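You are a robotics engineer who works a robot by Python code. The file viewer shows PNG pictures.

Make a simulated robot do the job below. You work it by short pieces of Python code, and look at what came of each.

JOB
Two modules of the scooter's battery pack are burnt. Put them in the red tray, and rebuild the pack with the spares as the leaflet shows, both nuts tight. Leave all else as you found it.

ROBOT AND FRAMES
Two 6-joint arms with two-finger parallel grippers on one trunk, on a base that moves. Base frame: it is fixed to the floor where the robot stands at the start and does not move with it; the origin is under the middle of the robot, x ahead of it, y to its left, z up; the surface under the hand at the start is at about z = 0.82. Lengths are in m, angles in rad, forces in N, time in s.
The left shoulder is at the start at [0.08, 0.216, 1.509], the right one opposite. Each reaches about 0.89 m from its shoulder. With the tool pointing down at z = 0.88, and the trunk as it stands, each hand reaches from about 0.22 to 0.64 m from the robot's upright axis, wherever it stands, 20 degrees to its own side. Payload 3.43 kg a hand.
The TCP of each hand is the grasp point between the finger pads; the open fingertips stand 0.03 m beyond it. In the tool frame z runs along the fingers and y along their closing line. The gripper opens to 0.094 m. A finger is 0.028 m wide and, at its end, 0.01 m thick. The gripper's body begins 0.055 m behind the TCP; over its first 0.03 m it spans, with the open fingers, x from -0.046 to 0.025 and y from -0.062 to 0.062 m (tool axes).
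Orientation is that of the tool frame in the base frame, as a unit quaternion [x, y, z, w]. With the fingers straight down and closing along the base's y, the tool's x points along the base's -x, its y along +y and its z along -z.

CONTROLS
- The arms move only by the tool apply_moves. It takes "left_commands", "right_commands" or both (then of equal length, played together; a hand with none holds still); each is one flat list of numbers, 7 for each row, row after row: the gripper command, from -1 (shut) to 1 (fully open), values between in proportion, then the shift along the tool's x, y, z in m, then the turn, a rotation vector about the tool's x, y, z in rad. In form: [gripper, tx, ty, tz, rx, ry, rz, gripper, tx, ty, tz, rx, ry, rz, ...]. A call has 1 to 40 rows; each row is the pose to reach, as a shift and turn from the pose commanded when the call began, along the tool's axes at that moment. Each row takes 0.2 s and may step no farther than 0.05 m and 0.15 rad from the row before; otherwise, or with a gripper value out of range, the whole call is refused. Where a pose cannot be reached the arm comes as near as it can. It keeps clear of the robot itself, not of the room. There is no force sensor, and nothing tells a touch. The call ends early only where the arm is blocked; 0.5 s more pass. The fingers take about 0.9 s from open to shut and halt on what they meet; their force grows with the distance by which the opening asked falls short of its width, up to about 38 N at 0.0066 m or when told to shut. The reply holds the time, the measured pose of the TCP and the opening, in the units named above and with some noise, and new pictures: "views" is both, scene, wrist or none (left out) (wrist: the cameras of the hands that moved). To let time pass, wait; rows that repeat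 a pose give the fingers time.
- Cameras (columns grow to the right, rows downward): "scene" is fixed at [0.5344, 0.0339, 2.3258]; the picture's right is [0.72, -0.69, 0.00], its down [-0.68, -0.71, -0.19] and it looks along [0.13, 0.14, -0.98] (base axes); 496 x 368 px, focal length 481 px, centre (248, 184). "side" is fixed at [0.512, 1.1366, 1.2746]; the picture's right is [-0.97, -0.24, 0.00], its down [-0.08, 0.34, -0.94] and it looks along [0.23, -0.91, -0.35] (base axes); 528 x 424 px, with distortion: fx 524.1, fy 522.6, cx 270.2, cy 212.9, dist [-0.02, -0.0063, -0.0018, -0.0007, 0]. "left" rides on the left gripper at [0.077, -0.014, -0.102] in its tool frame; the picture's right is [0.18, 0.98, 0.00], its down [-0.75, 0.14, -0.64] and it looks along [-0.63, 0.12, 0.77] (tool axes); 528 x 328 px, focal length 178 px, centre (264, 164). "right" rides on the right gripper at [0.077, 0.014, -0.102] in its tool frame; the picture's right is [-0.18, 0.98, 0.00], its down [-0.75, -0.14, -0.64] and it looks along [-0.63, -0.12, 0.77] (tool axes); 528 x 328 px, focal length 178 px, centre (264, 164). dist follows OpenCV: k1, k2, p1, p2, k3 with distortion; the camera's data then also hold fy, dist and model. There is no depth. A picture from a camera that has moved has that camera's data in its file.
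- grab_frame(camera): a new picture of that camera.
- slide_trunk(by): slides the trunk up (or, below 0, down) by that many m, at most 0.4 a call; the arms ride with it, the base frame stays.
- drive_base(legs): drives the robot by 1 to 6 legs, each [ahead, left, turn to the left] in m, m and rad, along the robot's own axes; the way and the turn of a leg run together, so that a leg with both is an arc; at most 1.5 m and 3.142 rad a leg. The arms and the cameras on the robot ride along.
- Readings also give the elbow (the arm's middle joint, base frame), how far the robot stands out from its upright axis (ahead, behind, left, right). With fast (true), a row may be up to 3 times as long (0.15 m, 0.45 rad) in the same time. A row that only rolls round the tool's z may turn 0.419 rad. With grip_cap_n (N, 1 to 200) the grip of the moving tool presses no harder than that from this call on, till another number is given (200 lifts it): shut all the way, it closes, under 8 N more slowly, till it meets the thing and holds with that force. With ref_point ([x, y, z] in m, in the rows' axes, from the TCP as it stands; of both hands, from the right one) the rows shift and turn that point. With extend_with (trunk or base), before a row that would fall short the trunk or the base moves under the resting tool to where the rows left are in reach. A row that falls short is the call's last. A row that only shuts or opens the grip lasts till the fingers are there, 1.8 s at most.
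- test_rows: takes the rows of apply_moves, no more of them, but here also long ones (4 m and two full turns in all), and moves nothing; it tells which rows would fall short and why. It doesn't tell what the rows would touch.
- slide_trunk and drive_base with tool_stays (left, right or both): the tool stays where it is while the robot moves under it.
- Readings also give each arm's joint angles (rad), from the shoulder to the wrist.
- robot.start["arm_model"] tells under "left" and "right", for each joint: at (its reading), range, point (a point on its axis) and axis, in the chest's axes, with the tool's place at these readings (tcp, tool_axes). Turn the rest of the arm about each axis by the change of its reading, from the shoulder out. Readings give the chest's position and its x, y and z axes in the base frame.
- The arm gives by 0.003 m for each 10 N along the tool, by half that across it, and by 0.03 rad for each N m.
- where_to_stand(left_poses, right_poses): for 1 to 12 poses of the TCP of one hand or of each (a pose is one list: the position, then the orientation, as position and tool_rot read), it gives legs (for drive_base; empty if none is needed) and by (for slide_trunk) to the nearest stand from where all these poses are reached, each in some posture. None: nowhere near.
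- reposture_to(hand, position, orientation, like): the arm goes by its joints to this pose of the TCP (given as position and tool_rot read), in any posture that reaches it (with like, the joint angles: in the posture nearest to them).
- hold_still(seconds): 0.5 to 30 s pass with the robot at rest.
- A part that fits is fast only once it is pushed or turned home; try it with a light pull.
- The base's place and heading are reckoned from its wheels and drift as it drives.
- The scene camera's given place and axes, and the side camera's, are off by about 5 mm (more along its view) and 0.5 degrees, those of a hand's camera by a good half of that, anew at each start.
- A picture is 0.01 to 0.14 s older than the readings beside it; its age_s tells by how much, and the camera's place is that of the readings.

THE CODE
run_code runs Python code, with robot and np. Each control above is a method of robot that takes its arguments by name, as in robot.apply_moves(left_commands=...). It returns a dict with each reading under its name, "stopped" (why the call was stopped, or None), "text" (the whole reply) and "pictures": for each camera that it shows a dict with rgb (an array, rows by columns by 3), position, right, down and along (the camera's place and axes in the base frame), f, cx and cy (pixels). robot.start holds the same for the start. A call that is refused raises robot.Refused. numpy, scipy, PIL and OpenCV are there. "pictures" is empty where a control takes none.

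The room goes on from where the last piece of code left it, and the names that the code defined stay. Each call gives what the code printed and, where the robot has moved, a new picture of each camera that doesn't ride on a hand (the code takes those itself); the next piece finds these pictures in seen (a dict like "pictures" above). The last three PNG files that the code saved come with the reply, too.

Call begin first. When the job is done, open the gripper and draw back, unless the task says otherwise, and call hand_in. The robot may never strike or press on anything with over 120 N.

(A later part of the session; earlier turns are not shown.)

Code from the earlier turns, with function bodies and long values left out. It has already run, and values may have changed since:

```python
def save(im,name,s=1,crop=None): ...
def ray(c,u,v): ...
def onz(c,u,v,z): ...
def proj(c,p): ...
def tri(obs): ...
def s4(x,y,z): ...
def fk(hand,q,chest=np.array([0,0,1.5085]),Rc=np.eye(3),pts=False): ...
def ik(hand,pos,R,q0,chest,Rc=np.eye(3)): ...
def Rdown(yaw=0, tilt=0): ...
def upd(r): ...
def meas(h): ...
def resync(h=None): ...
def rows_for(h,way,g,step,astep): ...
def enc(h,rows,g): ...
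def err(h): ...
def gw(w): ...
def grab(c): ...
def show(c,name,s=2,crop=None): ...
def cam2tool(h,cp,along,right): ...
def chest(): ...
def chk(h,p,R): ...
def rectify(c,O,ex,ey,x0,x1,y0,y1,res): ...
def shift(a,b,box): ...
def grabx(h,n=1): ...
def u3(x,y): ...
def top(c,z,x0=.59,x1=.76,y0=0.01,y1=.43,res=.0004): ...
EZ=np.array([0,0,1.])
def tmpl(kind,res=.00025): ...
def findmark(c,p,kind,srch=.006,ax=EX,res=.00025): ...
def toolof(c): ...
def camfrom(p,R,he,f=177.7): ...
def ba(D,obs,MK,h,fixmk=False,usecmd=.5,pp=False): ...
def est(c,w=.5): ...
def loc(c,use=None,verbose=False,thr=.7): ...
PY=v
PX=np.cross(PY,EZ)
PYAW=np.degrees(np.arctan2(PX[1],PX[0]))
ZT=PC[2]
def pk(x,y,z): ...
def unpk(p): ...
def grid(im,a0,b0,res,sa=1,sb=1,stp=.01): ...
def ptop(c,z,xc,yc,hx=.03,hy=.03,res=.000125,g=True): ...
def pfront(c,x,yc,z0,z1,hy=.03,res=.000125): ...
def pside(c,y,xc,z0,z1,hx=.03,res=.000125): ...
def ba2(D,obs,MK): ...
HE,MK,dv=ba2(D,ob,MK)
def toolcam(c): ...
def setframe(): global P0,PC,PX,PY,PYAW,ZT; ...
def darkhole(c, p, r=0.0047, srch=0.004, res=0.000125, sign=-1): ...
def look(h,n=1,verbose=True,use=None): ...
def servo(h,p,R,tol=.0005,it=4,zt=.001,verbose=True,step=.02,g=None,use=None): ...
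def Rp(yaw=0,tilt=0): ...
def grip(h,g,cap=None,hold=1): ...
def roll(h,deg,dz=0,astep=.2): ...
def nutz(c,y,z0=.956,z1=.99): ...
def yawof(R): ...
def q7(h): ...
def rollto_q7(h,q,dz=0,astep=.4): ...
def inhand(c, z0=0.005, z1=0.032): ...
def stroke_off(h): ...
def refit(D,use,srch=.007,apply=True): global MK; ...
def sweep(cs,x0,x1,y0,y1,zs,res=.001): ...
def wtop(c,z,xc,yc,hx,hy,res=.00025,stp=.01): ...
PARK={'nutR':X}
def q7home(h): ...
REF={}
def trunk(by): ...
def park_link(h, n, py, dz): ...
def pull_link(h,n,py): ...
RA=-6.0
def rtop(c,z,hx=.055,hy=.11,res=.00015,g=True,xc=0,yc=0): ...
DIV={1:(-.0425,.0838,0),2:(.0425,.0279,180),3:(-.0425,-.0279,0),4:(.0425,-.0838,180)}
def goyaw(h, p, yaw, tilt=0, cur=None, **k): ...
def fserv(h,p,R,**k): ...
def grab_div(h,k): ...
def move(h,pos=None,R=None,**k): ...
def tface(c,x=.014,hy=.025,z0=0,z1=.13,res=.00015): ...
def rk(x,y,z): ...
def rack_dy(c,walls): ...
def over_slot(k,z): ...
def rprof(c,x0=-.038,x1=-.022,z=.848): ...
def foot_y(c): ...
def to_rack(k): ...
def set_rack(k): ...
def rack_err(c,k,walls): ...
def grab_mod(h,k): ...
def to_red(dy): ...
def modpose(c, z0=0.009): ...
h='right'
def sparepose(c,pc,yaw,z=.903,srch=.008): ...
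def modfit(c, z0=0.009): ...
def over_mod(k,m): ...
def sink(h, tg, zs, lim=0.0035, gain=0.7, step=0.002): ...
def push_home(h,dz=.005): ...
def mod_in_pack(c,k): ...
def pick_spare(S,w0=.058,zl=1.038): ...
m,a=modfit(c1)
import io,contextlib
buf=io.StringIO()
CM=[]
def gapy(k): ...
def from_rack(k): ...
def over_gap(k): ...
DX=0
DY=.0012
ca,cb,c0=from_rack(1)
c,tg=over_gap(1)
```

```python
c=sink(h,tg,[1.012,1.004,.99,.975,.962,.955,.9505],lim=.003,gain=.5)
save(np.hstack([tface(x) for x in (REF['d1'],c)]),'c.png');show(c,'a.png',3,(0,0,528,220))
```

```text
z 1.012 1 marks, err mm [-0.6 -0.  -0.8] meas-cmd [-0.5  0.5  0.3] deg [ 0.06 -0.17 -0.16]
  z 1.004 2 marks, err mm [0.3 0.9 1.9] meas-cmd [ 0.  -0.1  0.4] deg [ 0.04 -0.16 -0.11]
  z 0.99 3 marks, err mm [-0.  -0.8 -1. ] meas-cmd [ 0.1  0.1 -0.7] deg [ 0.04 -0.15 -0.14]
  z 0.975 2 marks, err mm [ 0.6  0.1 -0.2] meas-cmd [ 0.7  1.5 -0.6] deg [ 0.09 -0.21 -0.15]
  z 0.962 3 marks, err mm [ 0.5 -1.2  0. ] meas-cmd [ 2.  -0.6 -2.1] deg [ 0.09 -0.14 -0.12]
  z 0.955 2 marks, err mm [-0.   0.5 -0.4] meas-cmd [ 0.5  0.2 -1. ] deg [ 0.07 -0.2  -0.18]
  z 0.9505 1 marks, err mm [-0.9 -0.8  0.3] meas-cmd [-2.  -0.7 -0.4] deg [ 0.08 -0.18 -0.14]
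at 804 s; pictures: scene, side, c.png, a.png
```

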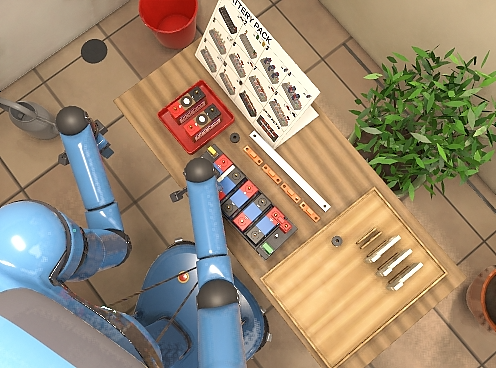

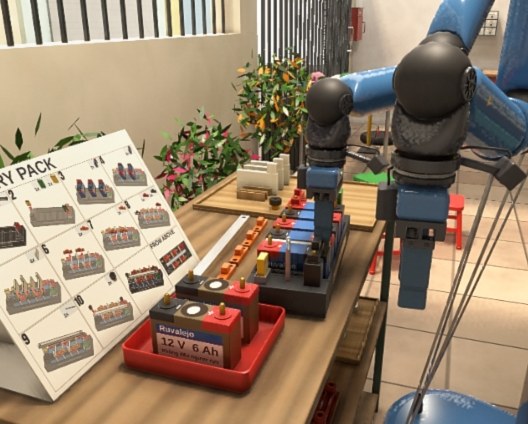

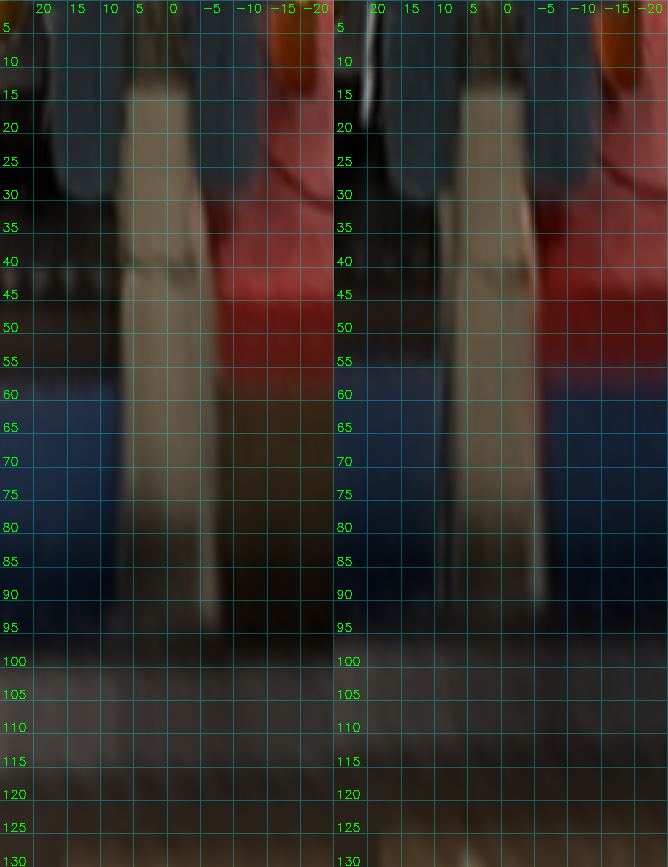

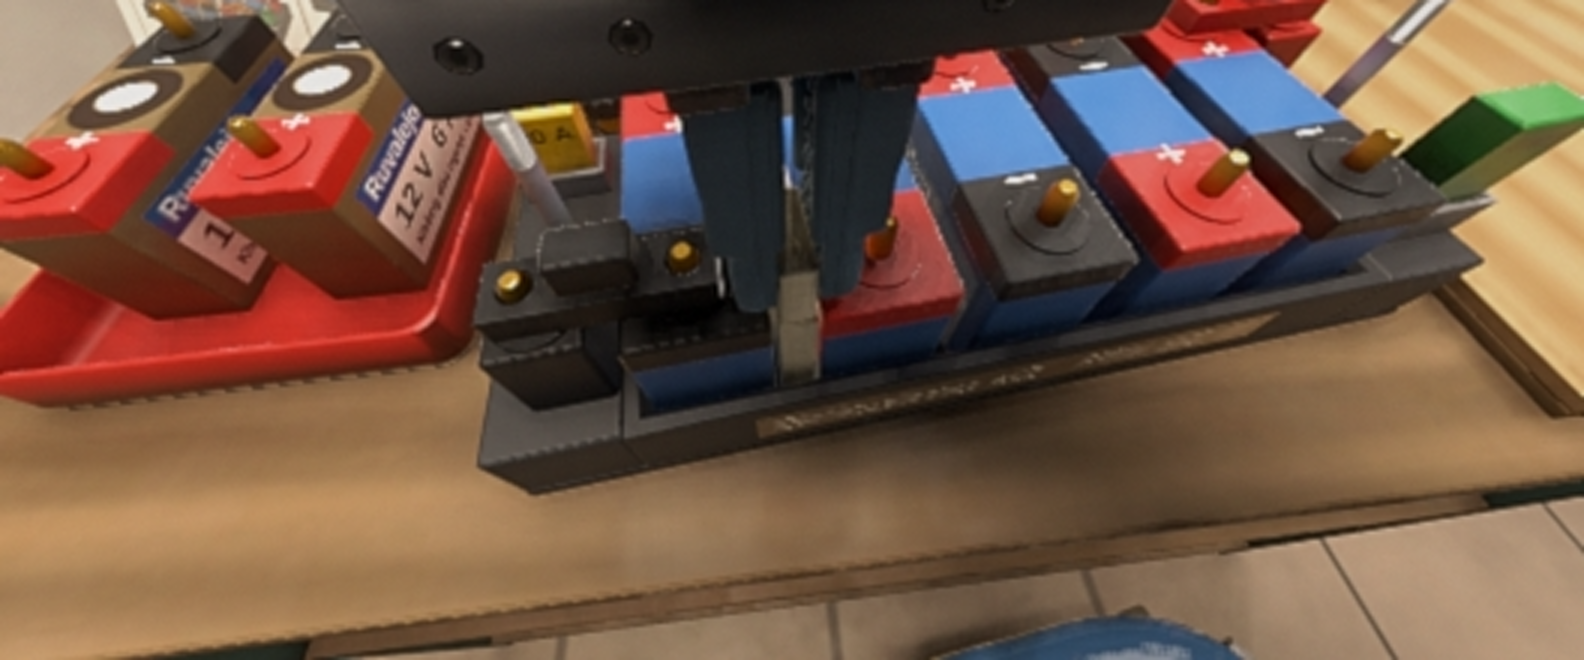

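```python
def release_div(k,tg,c):
    e=tg(.95)-c['p'];move(h,d=np.array([e[0]*.8,e[1]*.5,0]),quiet=True)
    grip(h,-1,cap=5)
    move(h,d=-EZ*.0035,step=.001,quiet=True,hold=1);c1=look(h,2)
    move(h,d=EZ*.002,step=.002,quiet=True)
    grip(h,gw(.0142));c2=look(h,2)
    move(h,d=EZ*.03,step=.004,quiet=True)
    move(h,d=EZ*.04,g=gw(.024),quiet=True)
    c3=look(h,2);REF['D%d'%k]=c3
    return c1,c2,c3
R1=release_div(1,tg,c)
ca,cb,c0=from_rack(2)
c,tg=over_gap(2)
save(np.hstack([tface(x) for x in (R1[0],R1[1],REF['d2'],c0,c)]),'c.png')
save(ptop(c,ZT,.05,gapy(2),.03,.03,.00008),'b.png');show(c,'a.png',3,(0,0,528,220))
```

```text
loc [] res None tcp [0.6241 0.3077 0.9488] -cmd mm [ 0.3 -0.9  0.3] deg [ 0.07 -0.12 -0.12]
loc [4] res 0.0 tcp [0.6233 0.3081 0.9494] -cmd mm [-0.4 -0.5 -1.1] deg [-0.01 -0.12 -0.14]
loc [1, 3] res 0.05 tcp [0.6233 0.3093 1.0182] -cmd mm [-0.4  0.6 -2.1] deg [-0.01 -0.07 -0.09]
loc [] res None tcp [ 0.8265 -0.1787  0.9644] -cmd mm [-0.9 -0.5 -0.7] deg [-0.01 -0.09 -0.08]
right at [ 0.8285 -0.1767  0.9345] err mm [1.  1.4 1. ] deg [-0.01 -0.23 -0.07] w 0.0239 q [0.094, 0.456, 0.0, 1.051, 0.0, -1.503, 0.01]
loc [] res None tcp [ 0.828  -0.1778  0.9338] -cmd mm [0.5 0.4 0.3] deg [-0.01 -0.09 -0.07]
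w 0.0096
loc [] res None tcp [ 0.828  -0.1777  0.9337] -cmd mm [0.4 0.4 0.2] deg [-0.06 -0.05 -0.07]
  servo 8 marks, err mm [-1.1  1.9 -1.5] deg [-0.01 -0.3   0.  ]
  servo 8 marks, err mm [ 0.5 -0.2  0.7] deg [ 0.03 -0.27 -0.01]
at 836 s; pictures: scene, side, c.png, b.png, a.png
```

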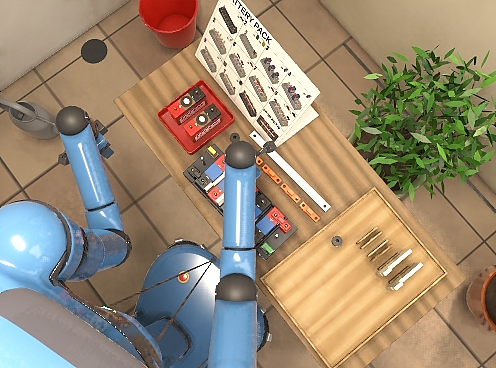

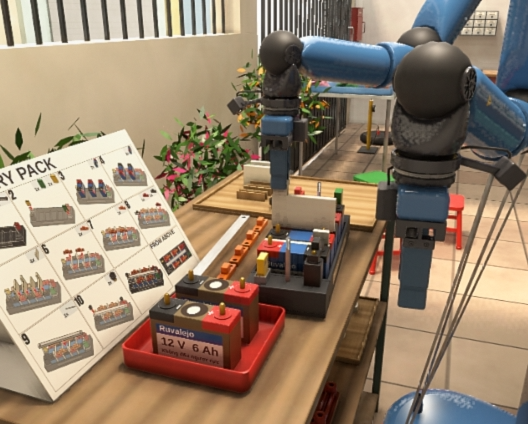

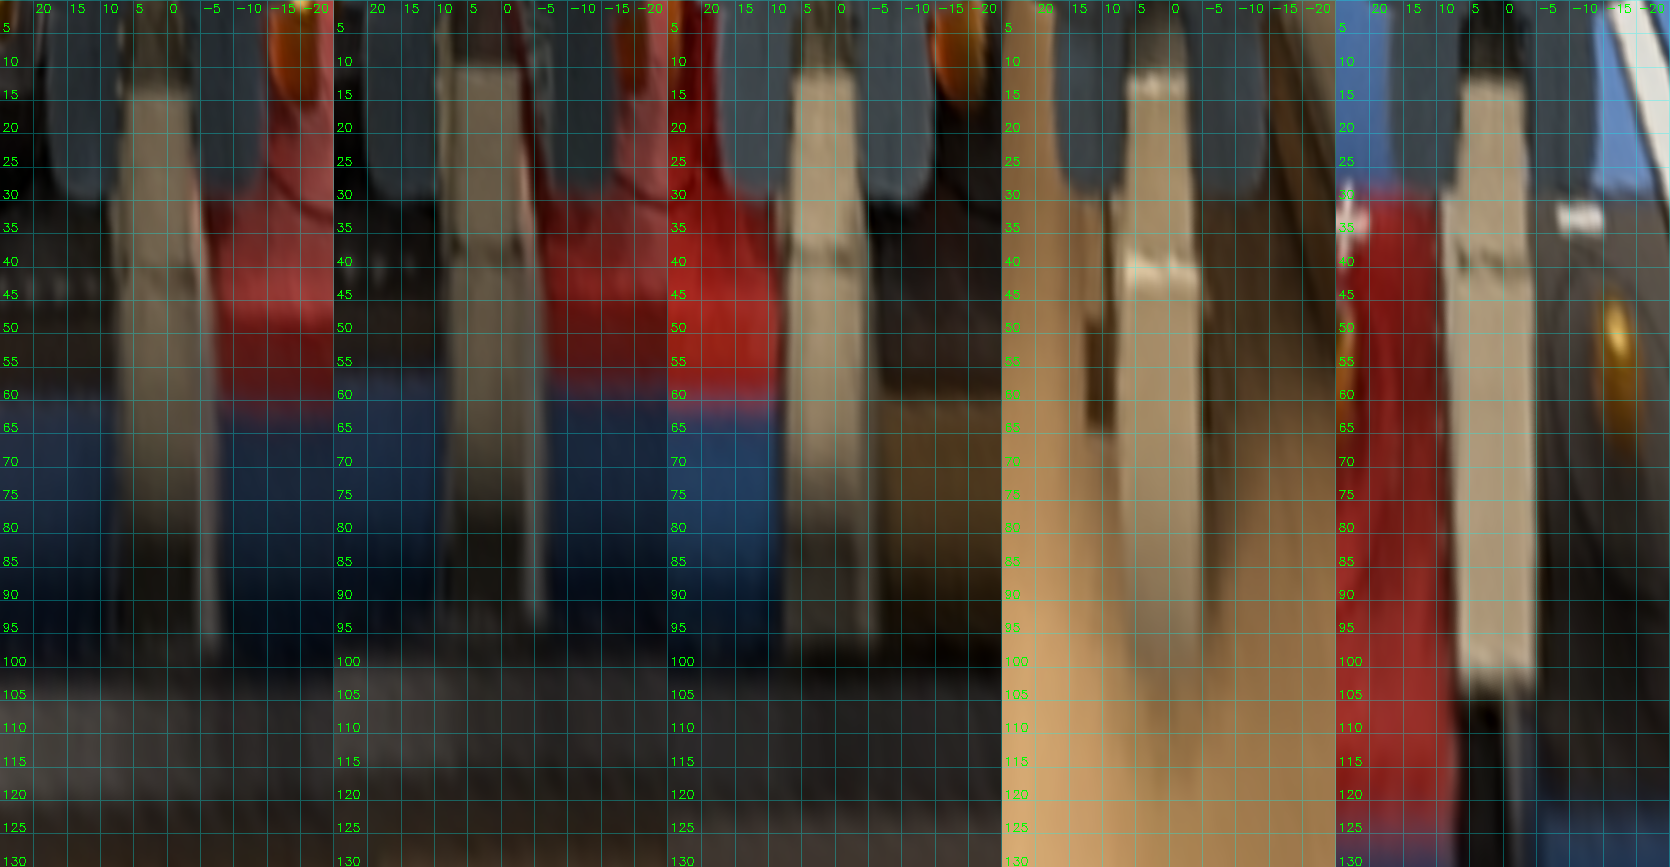

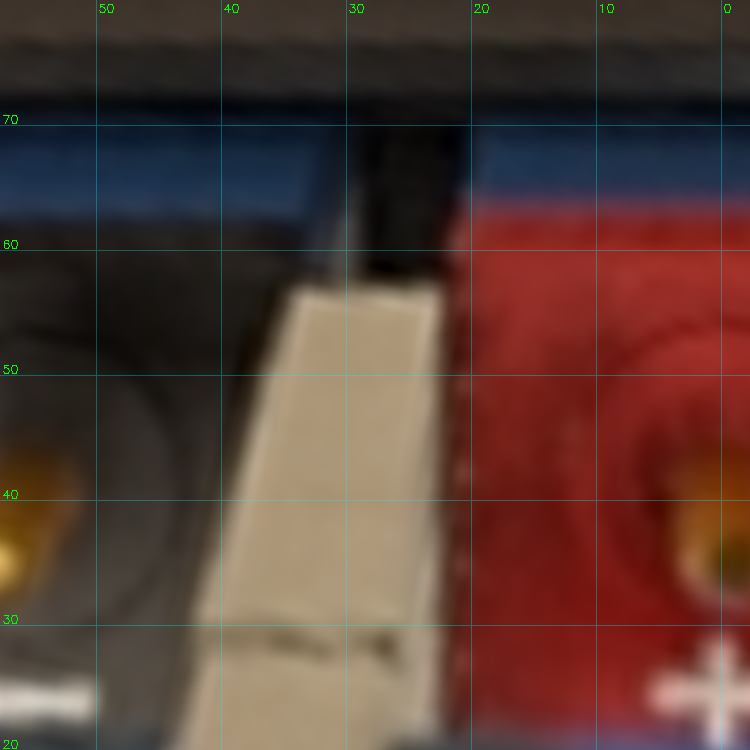

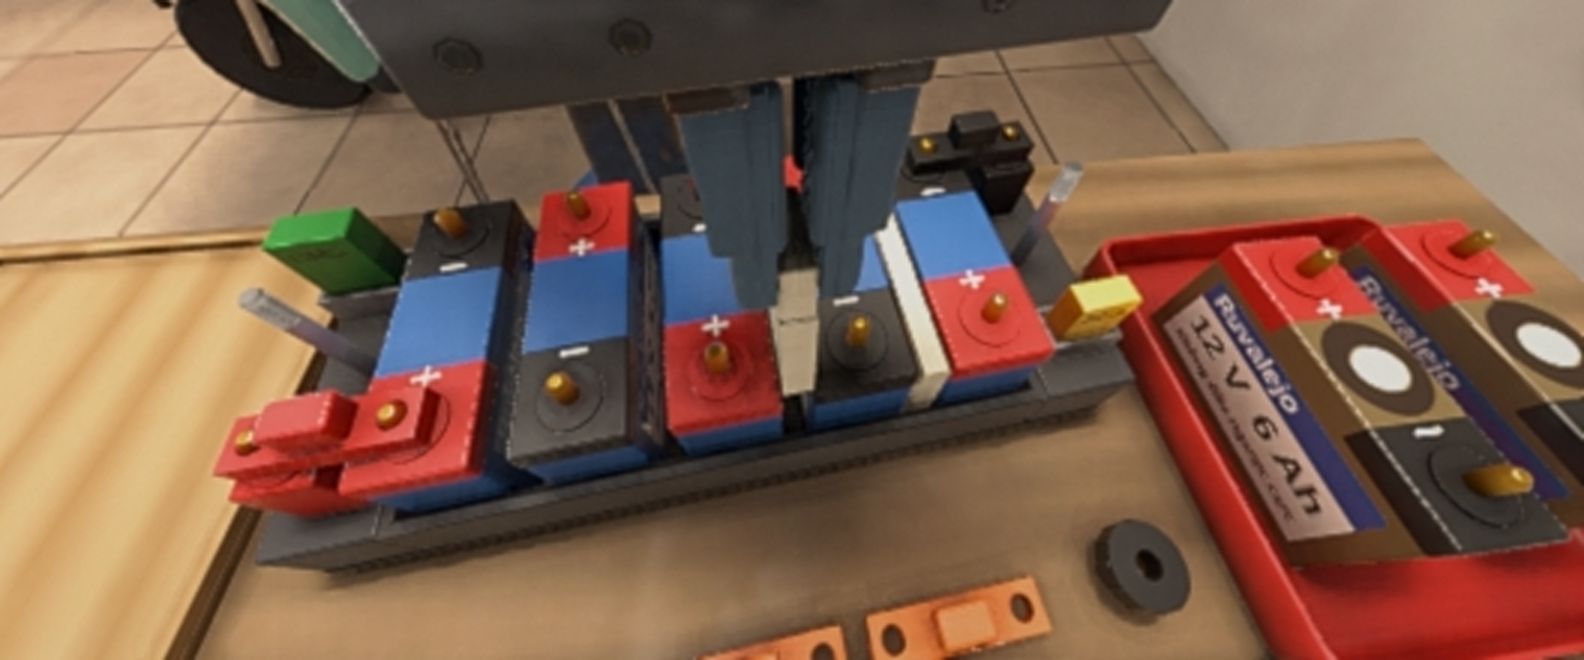

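```python
DY=.001
x,y,yaw=DIV[2];R=Rp(yaw);y=gapy(2)
tg=lambda z:pk(x,y,z)-R@np.array([0,DY,0])
c=sink(h,tg,[1.011,1.003,.99,.975,.962,.955,.9505],lim=.003,gain=.5)
save(np.hstack([tface(x) for x in (REF['d2'],c)]),'c.png');show(c,'a.png',3,(0,0,528,220))
```

```text
z 1.011 7 marks, err mm [-0.6 -1.3 -0.7] meas-cmd [-0.5 -1.1  0.3] deg [ 0.02 -0.28 -0.02]
  z 1.003 7 marks, err mm [-0.3  0.1  0.4] meas-cmd [ 0.3 -0.8  0.6] deg [-0.01 -0.31  0.  ]
  z 0.99 5 marks, err mm [ 1.5 -0.3 -0.1] meas-cmd [ 1.1 -0.3  0.4] deg [ 0.07 -0.24 -0.04]
  z 0.975 6 marks, err mm [ 0.3 -0.3  0.3] meas-cmd [ 0.9 -0.8  1.1] deg [ 0.02 -0.3   0.  ]
  z 0.962 6 marks, err mm [-0.4  0.5  0.5] meas-cmd [-0.8 -0.7  0.5] deg [-0.03 -0.3  -0.01]
  z 0.955 6 marks, err mm [0.4 1.  0.2] meas-cmd [ 0.7 -0.1  1.7] deg [ 0.03 -0.35 -0.03]
  z 0.9505 6 marks, err mm [0.7 0.3 0.9] meas-cmd [1.5 1.  3.7] deg [ 0.04 -0.03  0.02]
at 846 s; pictures: scene, side, c.png, a.png
```

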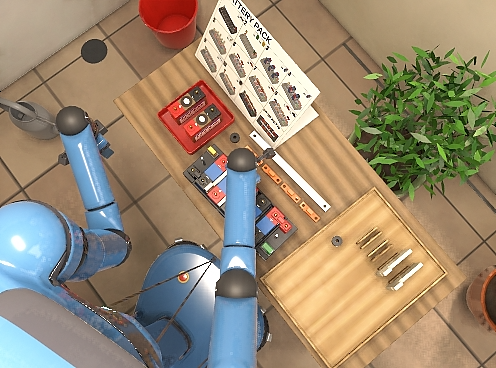

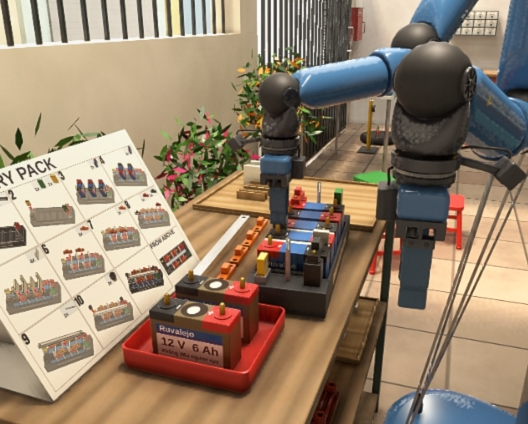

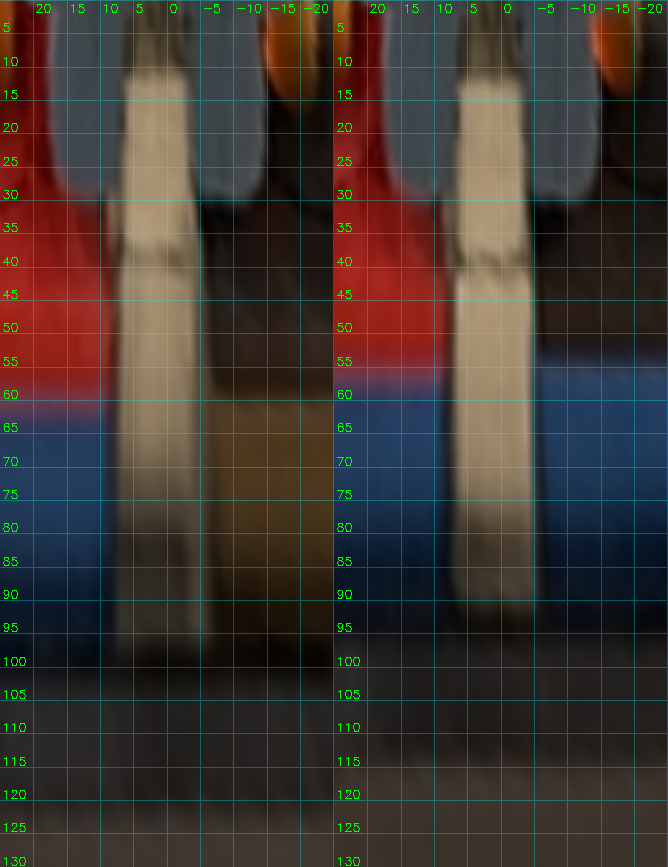

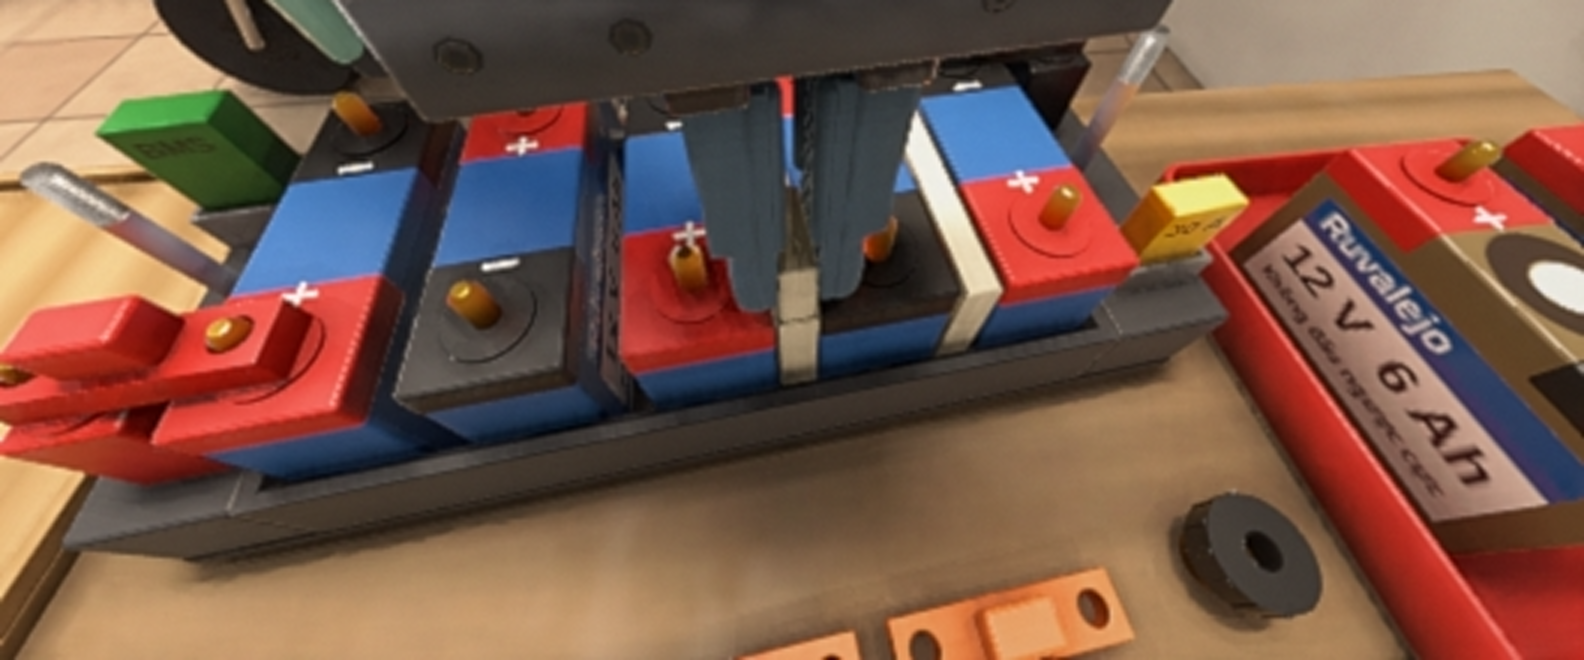

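```python
R2=release_div(2,lambda z:tg(z)-PX*.0007,c)
DY=.0011
ca,cb,c0=from_rack(3)
c,tg=over_gap(3)
save(np.hstack([tface(x) for x in (R2[0],R2[1],REF['d3'],c0,c)]),'c.png')
save(ptop(c,ZT,-.05,gapy(3),.03,.03,.00008),'b.png');show(c,'a.png',3,(0,0,528,220))
```

```text
loc [1, 4, 6, 7, 9] res 0.16 tcp [0.7107 0.2542 0.9505] -cmd mm [0.6 1.8 3.6] deg [-0.04 -0.31 -0.03]
loc [0, 1, 6, 7, 9] res 0.15 tcp [0.7097 0.2524 0.9485] -cmd mm [-0.4 -0.1 -0.4] deg [-0.05 -0.2  -0.1 ]
loc [0, 1, 2, 4, 6, 7, 8, 9] res 0.33 tcp [0.7095 0.2534 1.018 ] -cmd mm [-0.6  0.9 -0.9] deg [-0.09 -0.2  -0.05]
loc [] res None tcp [ 0.8225 -0.2295  0.9651] -cmd mm [ 0.2 -0.6  0.1] deg [-0.03 -0.11 -0.03]
right at [ 0.8233 -0.231   0.9349] err mm [ 1.  -2.   1.4] deg [-0.02 -0.46 -0.07] w 0.024 q [0.201, 0.466, 0.0, 1.031, 0.0, -1.491, -0.096]
loc [] res None tcp [ 0.8229 -0.2298  0.9328] -cmd mm [ 0.6 -0.8 -0.7] deg [-0.08 -0.18 -0.1 ]
w 0.01
loc [] res None tcp [ 0.8228 -0.2295  0.9332] -cmd mm [ 0.5 -0.5 -0.3] deg [ 0.12 -0.23 -0.03]
  servo 8 marks, err mm [ 0.6 -1.  -1.4] deg [-0.09 -0.13 -0.12]
  servo 7 marks, err mm [-0.3  0.4 -1. ] deg [-0.18 -0.14 -0.11]
at 877 s; pictures: scene, side, c.png, b.png, a.png
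```

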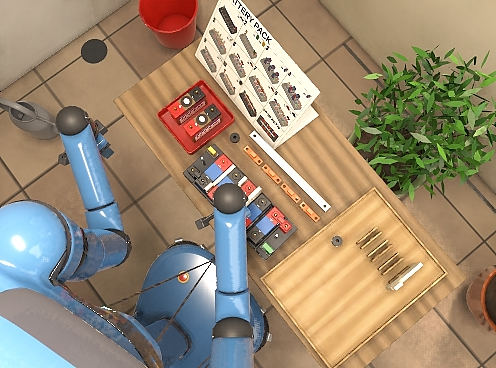

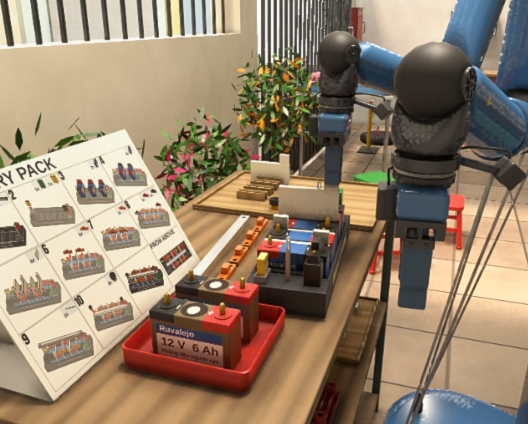

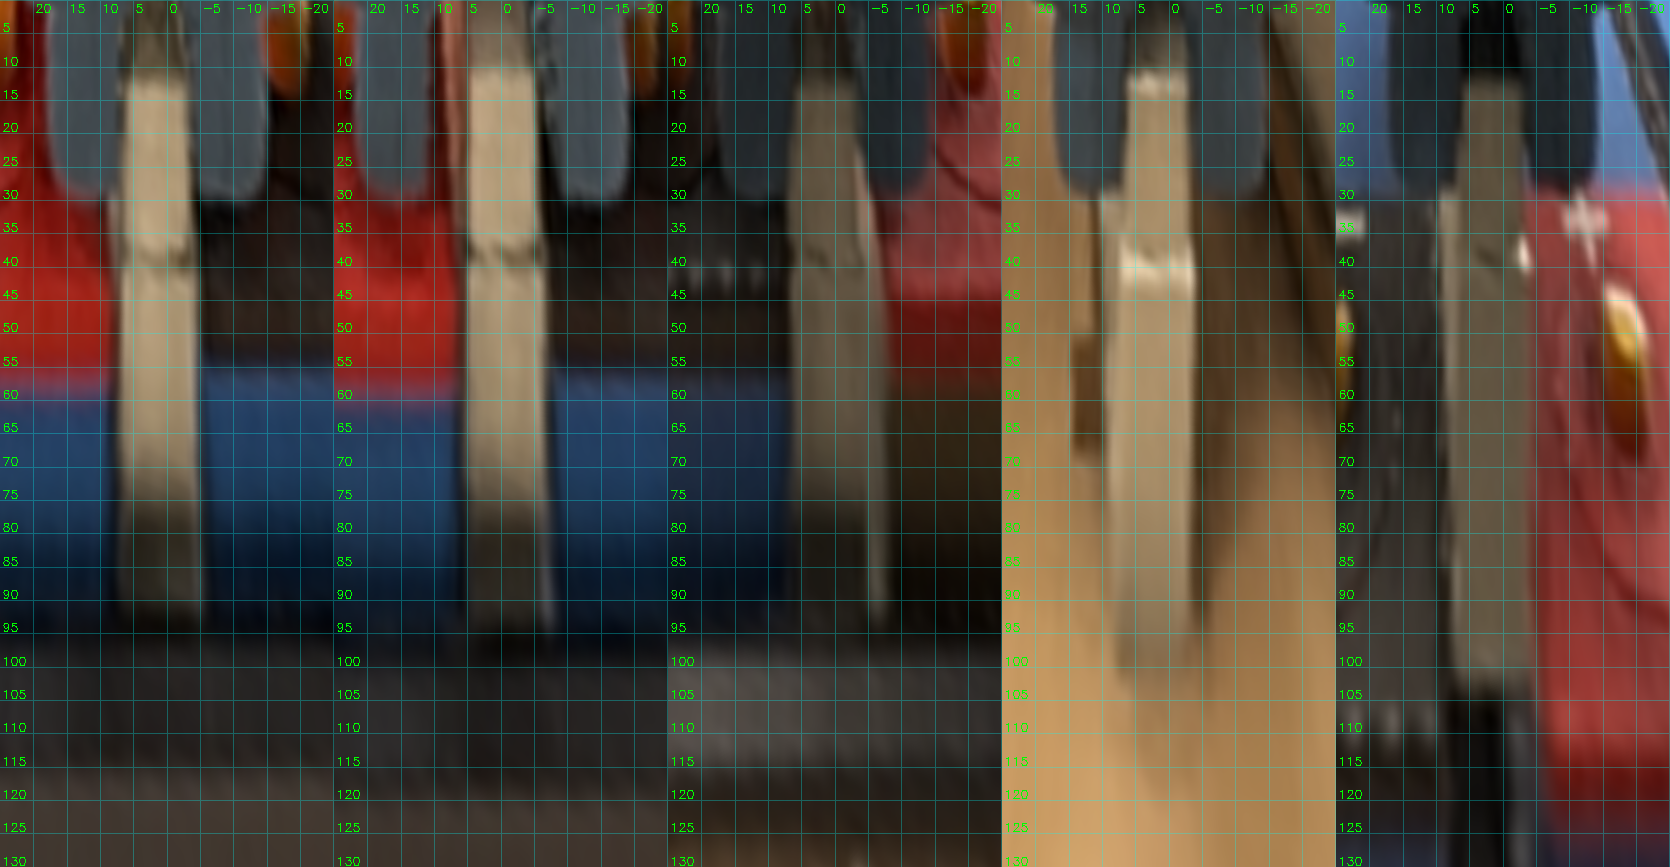

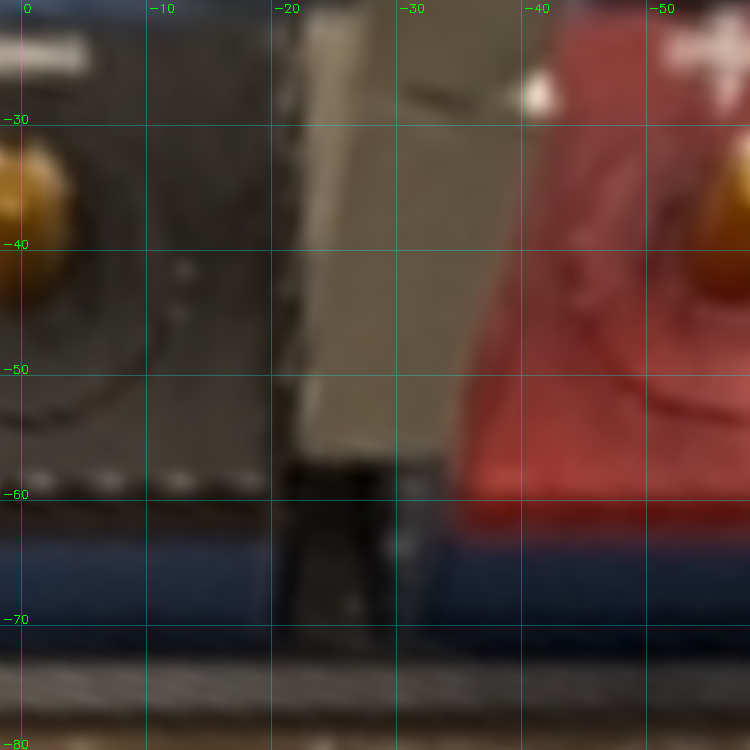

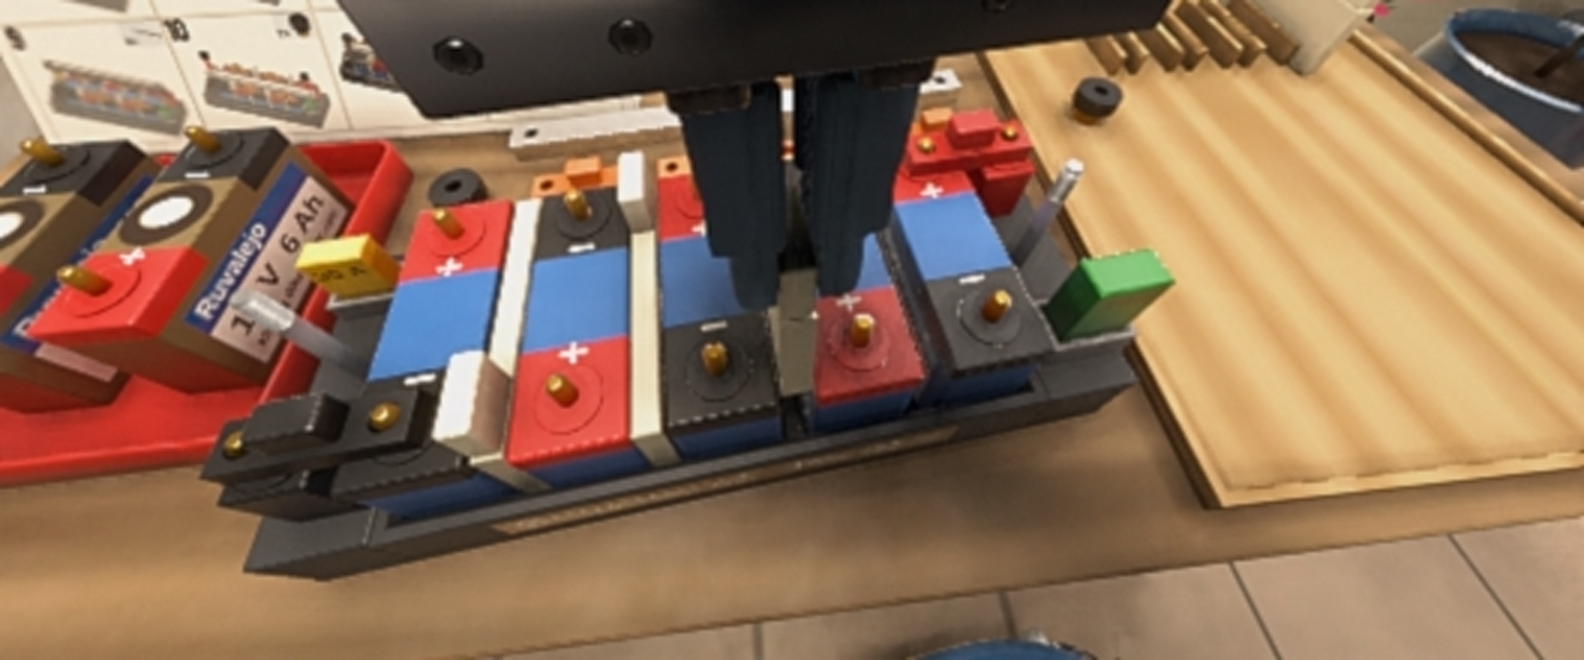

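```python
DY=.0014
x,y,yaw=DIV[3];R=Rp(yaw);y=gapy(3)
tg=lambda z:pk(x+.0003,y,z)-R@np.array([0,DY,0])
c=sink(h,tg,[1.011,1.003,.99,.975,.962,.955,.951],lim=.003,gain=.5)
assert c['p'][2]<.953
R3=release_div(3,tg,c)
DY=.0011;DX=-.0006
ca,cb,c0=from_rack(4)
c,tg=over_gap(4)
save(np.hstack([tface(x) for x in (R3[0],R3[1],REF['d4'],c0,c)]),'c.png')
save(ptop(c,ZT,.05,gapy(4),.03,.03,.00008),'b.png');show(c,'a.png',3,(0,0,528,220))
```

```text
z 1.011 6 marks, err mm [ 0.8 -0.8  1.4] meas-cmd [ 1.5 -0.9  0.4] deg [-0.08 -0.16 -0.07]
  z 1.003 5 marks, err mm [-0.3  0.5 -0.9] meas-cmd [ 0.7 -0.3 -1.5] deg [-0.1  -0.14 -0.08]
  z 0.99 4 marks, err mm [ 0.2  0.9 -0.3] meas-cmd [ 1.2 -0.2 -1.6] deg [-0.14 -0.13 -0.11]
  z 0.975 5 marks, err mm [-1.3 -0.5  0.1] meas-cmd [-0.4 -1.4 -0.8] deg [-0.15 -0.12 -0.1 ]
  z 0.962 5 marks, err mm [ 0.8 -0.1  0.6] meas-cmd [ 2.4 -1.3 -0.3] deg [-0.15 -0.16 -0.13]
  z 0.955 5 marks, err mm [-0.1  0.   0.4] meas-cmd [ 1.3 -1.  -0.5] deg [-0.13 -0.1  -0.12]
  z 0.951 4 marks, err mm [0.2 0.  0.3] meas-cmd [ 1.2 -0.1  0.3] deg [-0.18 -0.13 -0.11]
loc [0, 3, 5, 8] res 0.11 tcp [0.6225 0.1961 0.951 ] -cmd mm [ 0.2 -0.6  2.5] deg [-0.06 -0.19 -0.06]
loc [0, 2, 3, 8] res 0.07 tcp [0.6222 0.196  0.9485] -cmd mm [-0.1 -0.7 -1.9] deg [-0.19 -0.14 -0.08]
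loc [0, 3, 5, 7, 9] res 0.06 tcp [0.6217 0.1968 1.019 ] -cmd mm [-0.6  0.  -1.4] deg [-0.12 -0.19 -0.14]
loc [] res None tcp [ 0.8173 -0.2781  0.9638] -cmd mm [ 0.  -0.2 -1.2] deg [ 0.08 -0.1   0.06]
right at [ 0.8177 -0.2788  0.9353] err mm [ 0.5 -0.8  1.8] deg [ 0.21 -0.36  0.16] w 0.0236 q [0.297, 0.492, 0.0, 0.991, 0.005, -1.478, -0.197]
loc [] res None tcp [ 0.8179 -0.2791  0.9338] -cmd mm [ 0.7 -1.1  0.3] deg [ 0.13 -0.13  0.06]
w 0.01
loc [] res None tcp [ 0.817  -0.2789  0.9334] -cmd mm [-0.3 -1.  -0.1] deg [ 0.1  -0.08  0.06]
  servo 5 marks, err mm [-0.8  2.2  0.4] deg [-0.1  -0.16 -0.02]
  servo 6 marks, err mm [-0.5  0.4 -0.6] deg [-0.13 -0.19  0.02]
  servo 4 marks, err mm [-0.1 -0.9 -0.8] deg [-0.12 -0.13 -0.04]
  servo 4 marks, err mm [ 1.  -0.5 -0. ] deg [-0.13 -0.17 -0.02]
  servo 4 marks, err mm [ 0.3  0.4 -0.9] deg [-0.11 -0.18  0.03]
at 919 s; pictures: scene, side, c.png, b.png, a.png
```

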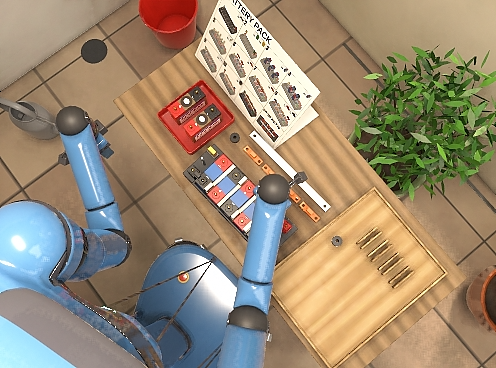

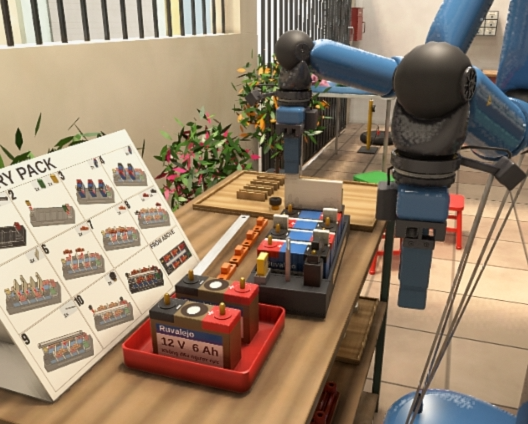

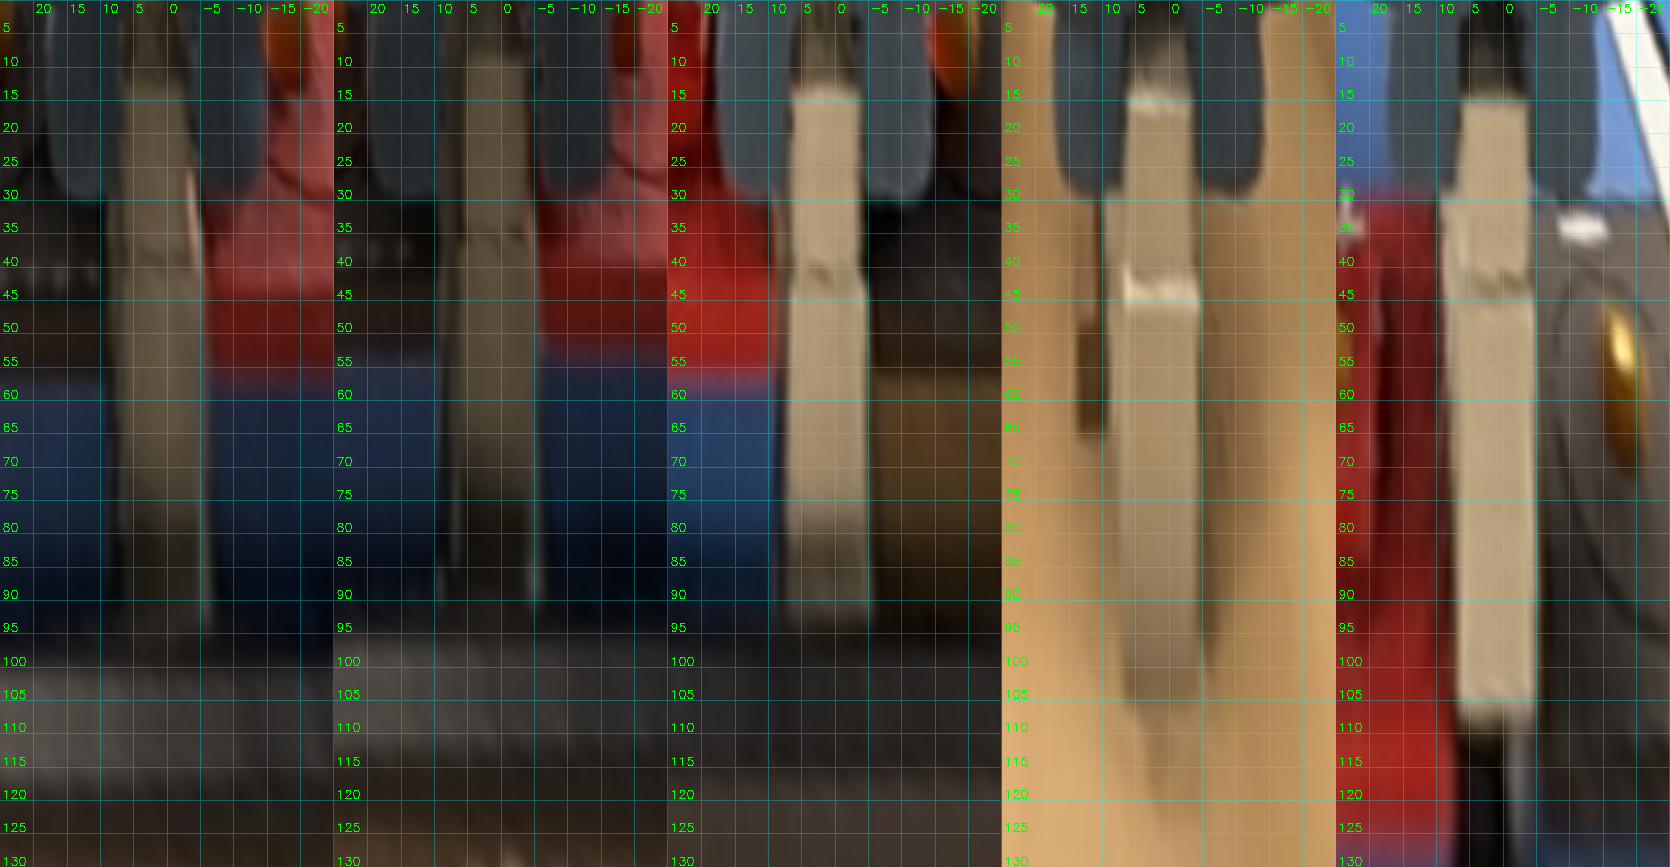

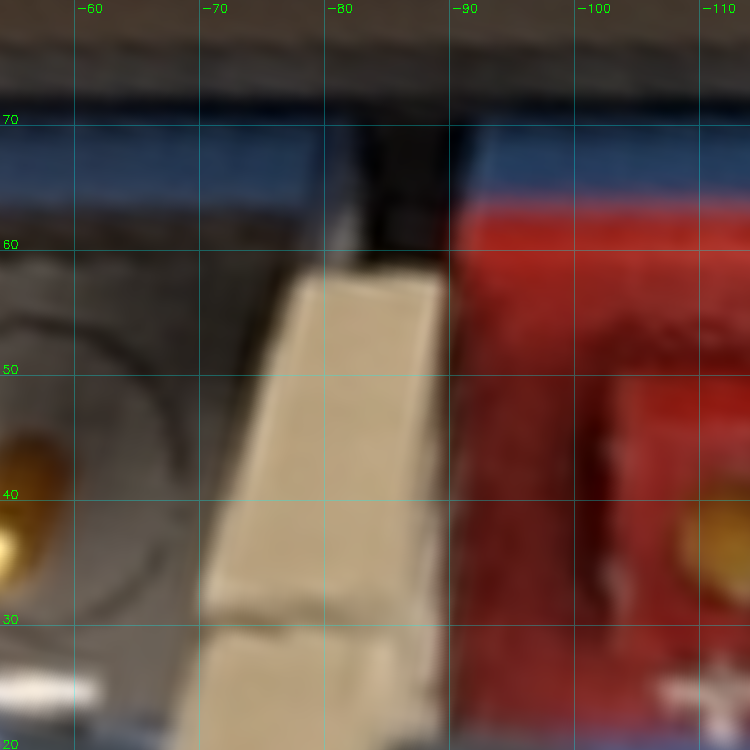

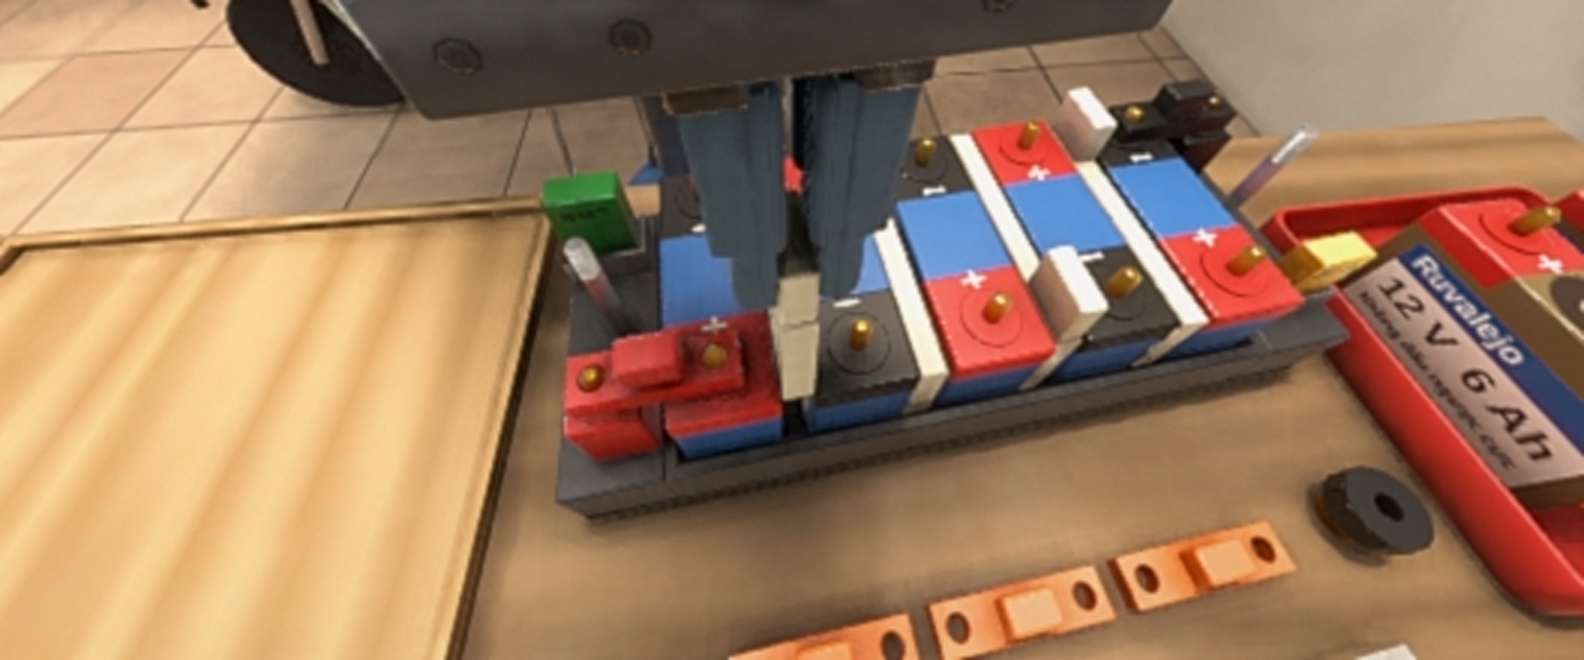

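```python
DY=.0009
x,y,yaw=DIV[4];R=Rp(yaw);y=gapy(4)
tg=lambda z:pk(x-.0012,y,z)-R@np.array([0,DY,0])
c=sink(h,tg,[1.012,1.004,.99,.975,.962,.956,.9515],lim=.003,gain=.5)
assert c['p'][2]<.9535
R4=release_div(4,tg,c)
CM=[]
for p,yaw in [(pk(0,-.02,1.02),90),(pk(.03,0,1.02),0)]:
    goyaw(h,p,yaw,g=1,quiet=True);c=look(h,2);CM.append(c)
    for k in (1,2,3,4,5): print(k,mod_in_pack(c,k))
show(CM[1],'a.png',3,(0,0,528,220))
save(ptop(CM[1],ZT,0,0,.07,.15,.0002),'b.png')
save(np.hstack([tface(x) for x in (R4[0],R4[1])]),'c.png')
```

```text
z 1.012 5 marks, err mm [-0.6  0.1  0.8] meas-cmd [-0.4  0.6  0.5] deg [-0.1  -0.16  0.02]
  z 1.004 4 marks, err mm [ 0.6 -0.   0.9] meas-cmd [ 0.5 -0.1  1.4] deg [-0.13 -0.13  0.02]
  z 0.99 4 marks, err mm [ 0.  -0.8 -1.2] meas-cmd [ 0.3 -1.5  0.4] deg [-0.15 -0.2  -0.02]
  z 0.975 4 marks, err mm [ 0.6 -0.7  0. ] meas-cmd [ 1.7 -3.2 -0.4] deg [-0.09 -0.15 -0.02]
  z 0.962 4 marks, err mm [-0.3  0.6  0.2] meas-cmd [-1.  -1.4  0.6] deg [-0.11 -0.18  0.06]
  z 0.956 5 marks, err mm [-0.2  0.5  0. ] meas-cmd [ 0.5  0.2 -0.9] deg [-0.16 -0.2   0.08]
  z 0.9515 5 marks, err mm [-0.7 -0.   0.4] meas-cmd [-0.1 -1.1 -0.2] deg [-0.14 -0.14  0.05]
loc [3, 4, 5] res 0.08 tcp [0.709  0.1432 0.9503] -cmd mm [-1.1  2.3  1.5] deg [-0.13 -0.14  0.09]
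loc [0, 1, 3, 4, 5] res 0.31 tcp [0.71   0.1422 0.9507] -cmd mm [-0.1  1.3 -0.2] deg [-0.01 -0.18  0.08]
loc [0, 3, 4, 6] res 0.26 tcp [0.713  0.1404 1.0197] -cmd mm [ 2.7 -0.5 -1. ] deg [ 0.01 -0.19  0.01]
loc [1, 2, 3, 4, 5, 6, 7] res 0.22 tcp [0.6673 0.2055 1.0191] -cmd mm [ 0.6  0.1 -0.8] deg [-0.13 -0.1   0.14]
1 (array([0.04, 0.  ]), array([0.01, 0.06]), 0.69)
2 (array([ 0.11, -0.  ]), array([ 0.02, -0.05]), 0.74)
3 (array([-0.  , -0.31]), array([-0.12,  0.03]), 0.82)
4 (array([0.01, 0.06]), array([-0.03,  0.03]), 0.84)
5 None
loc [0, 3, 4, 5, 6, 7, 8, 9] res 0.22 tcp [0.6966 0.2247 1.019 ] -cmd mm [-0.3 -0.6 -0.9] deg [ 0.08 -0.13 -0.07]
1 (array([ 0.03, -0.09]), array([-0.08,  0.05]), 0.68)
2 (array([-0.03,  0.01]), array([-0.  ,  0.05]), 0.7)
3 (array([-0.05, -0.18]), array([-0.06,  0.04]), 0.76)
4 (array([-0.  ,  0.12]), array([0.01, 0.23]), 0.8)
5 (array([ 0.07, -0.19]), array([ 0.07, -0.06]), 0.77)
at 942 s; pictures: scene, side, a.png, b.png, c.png
```

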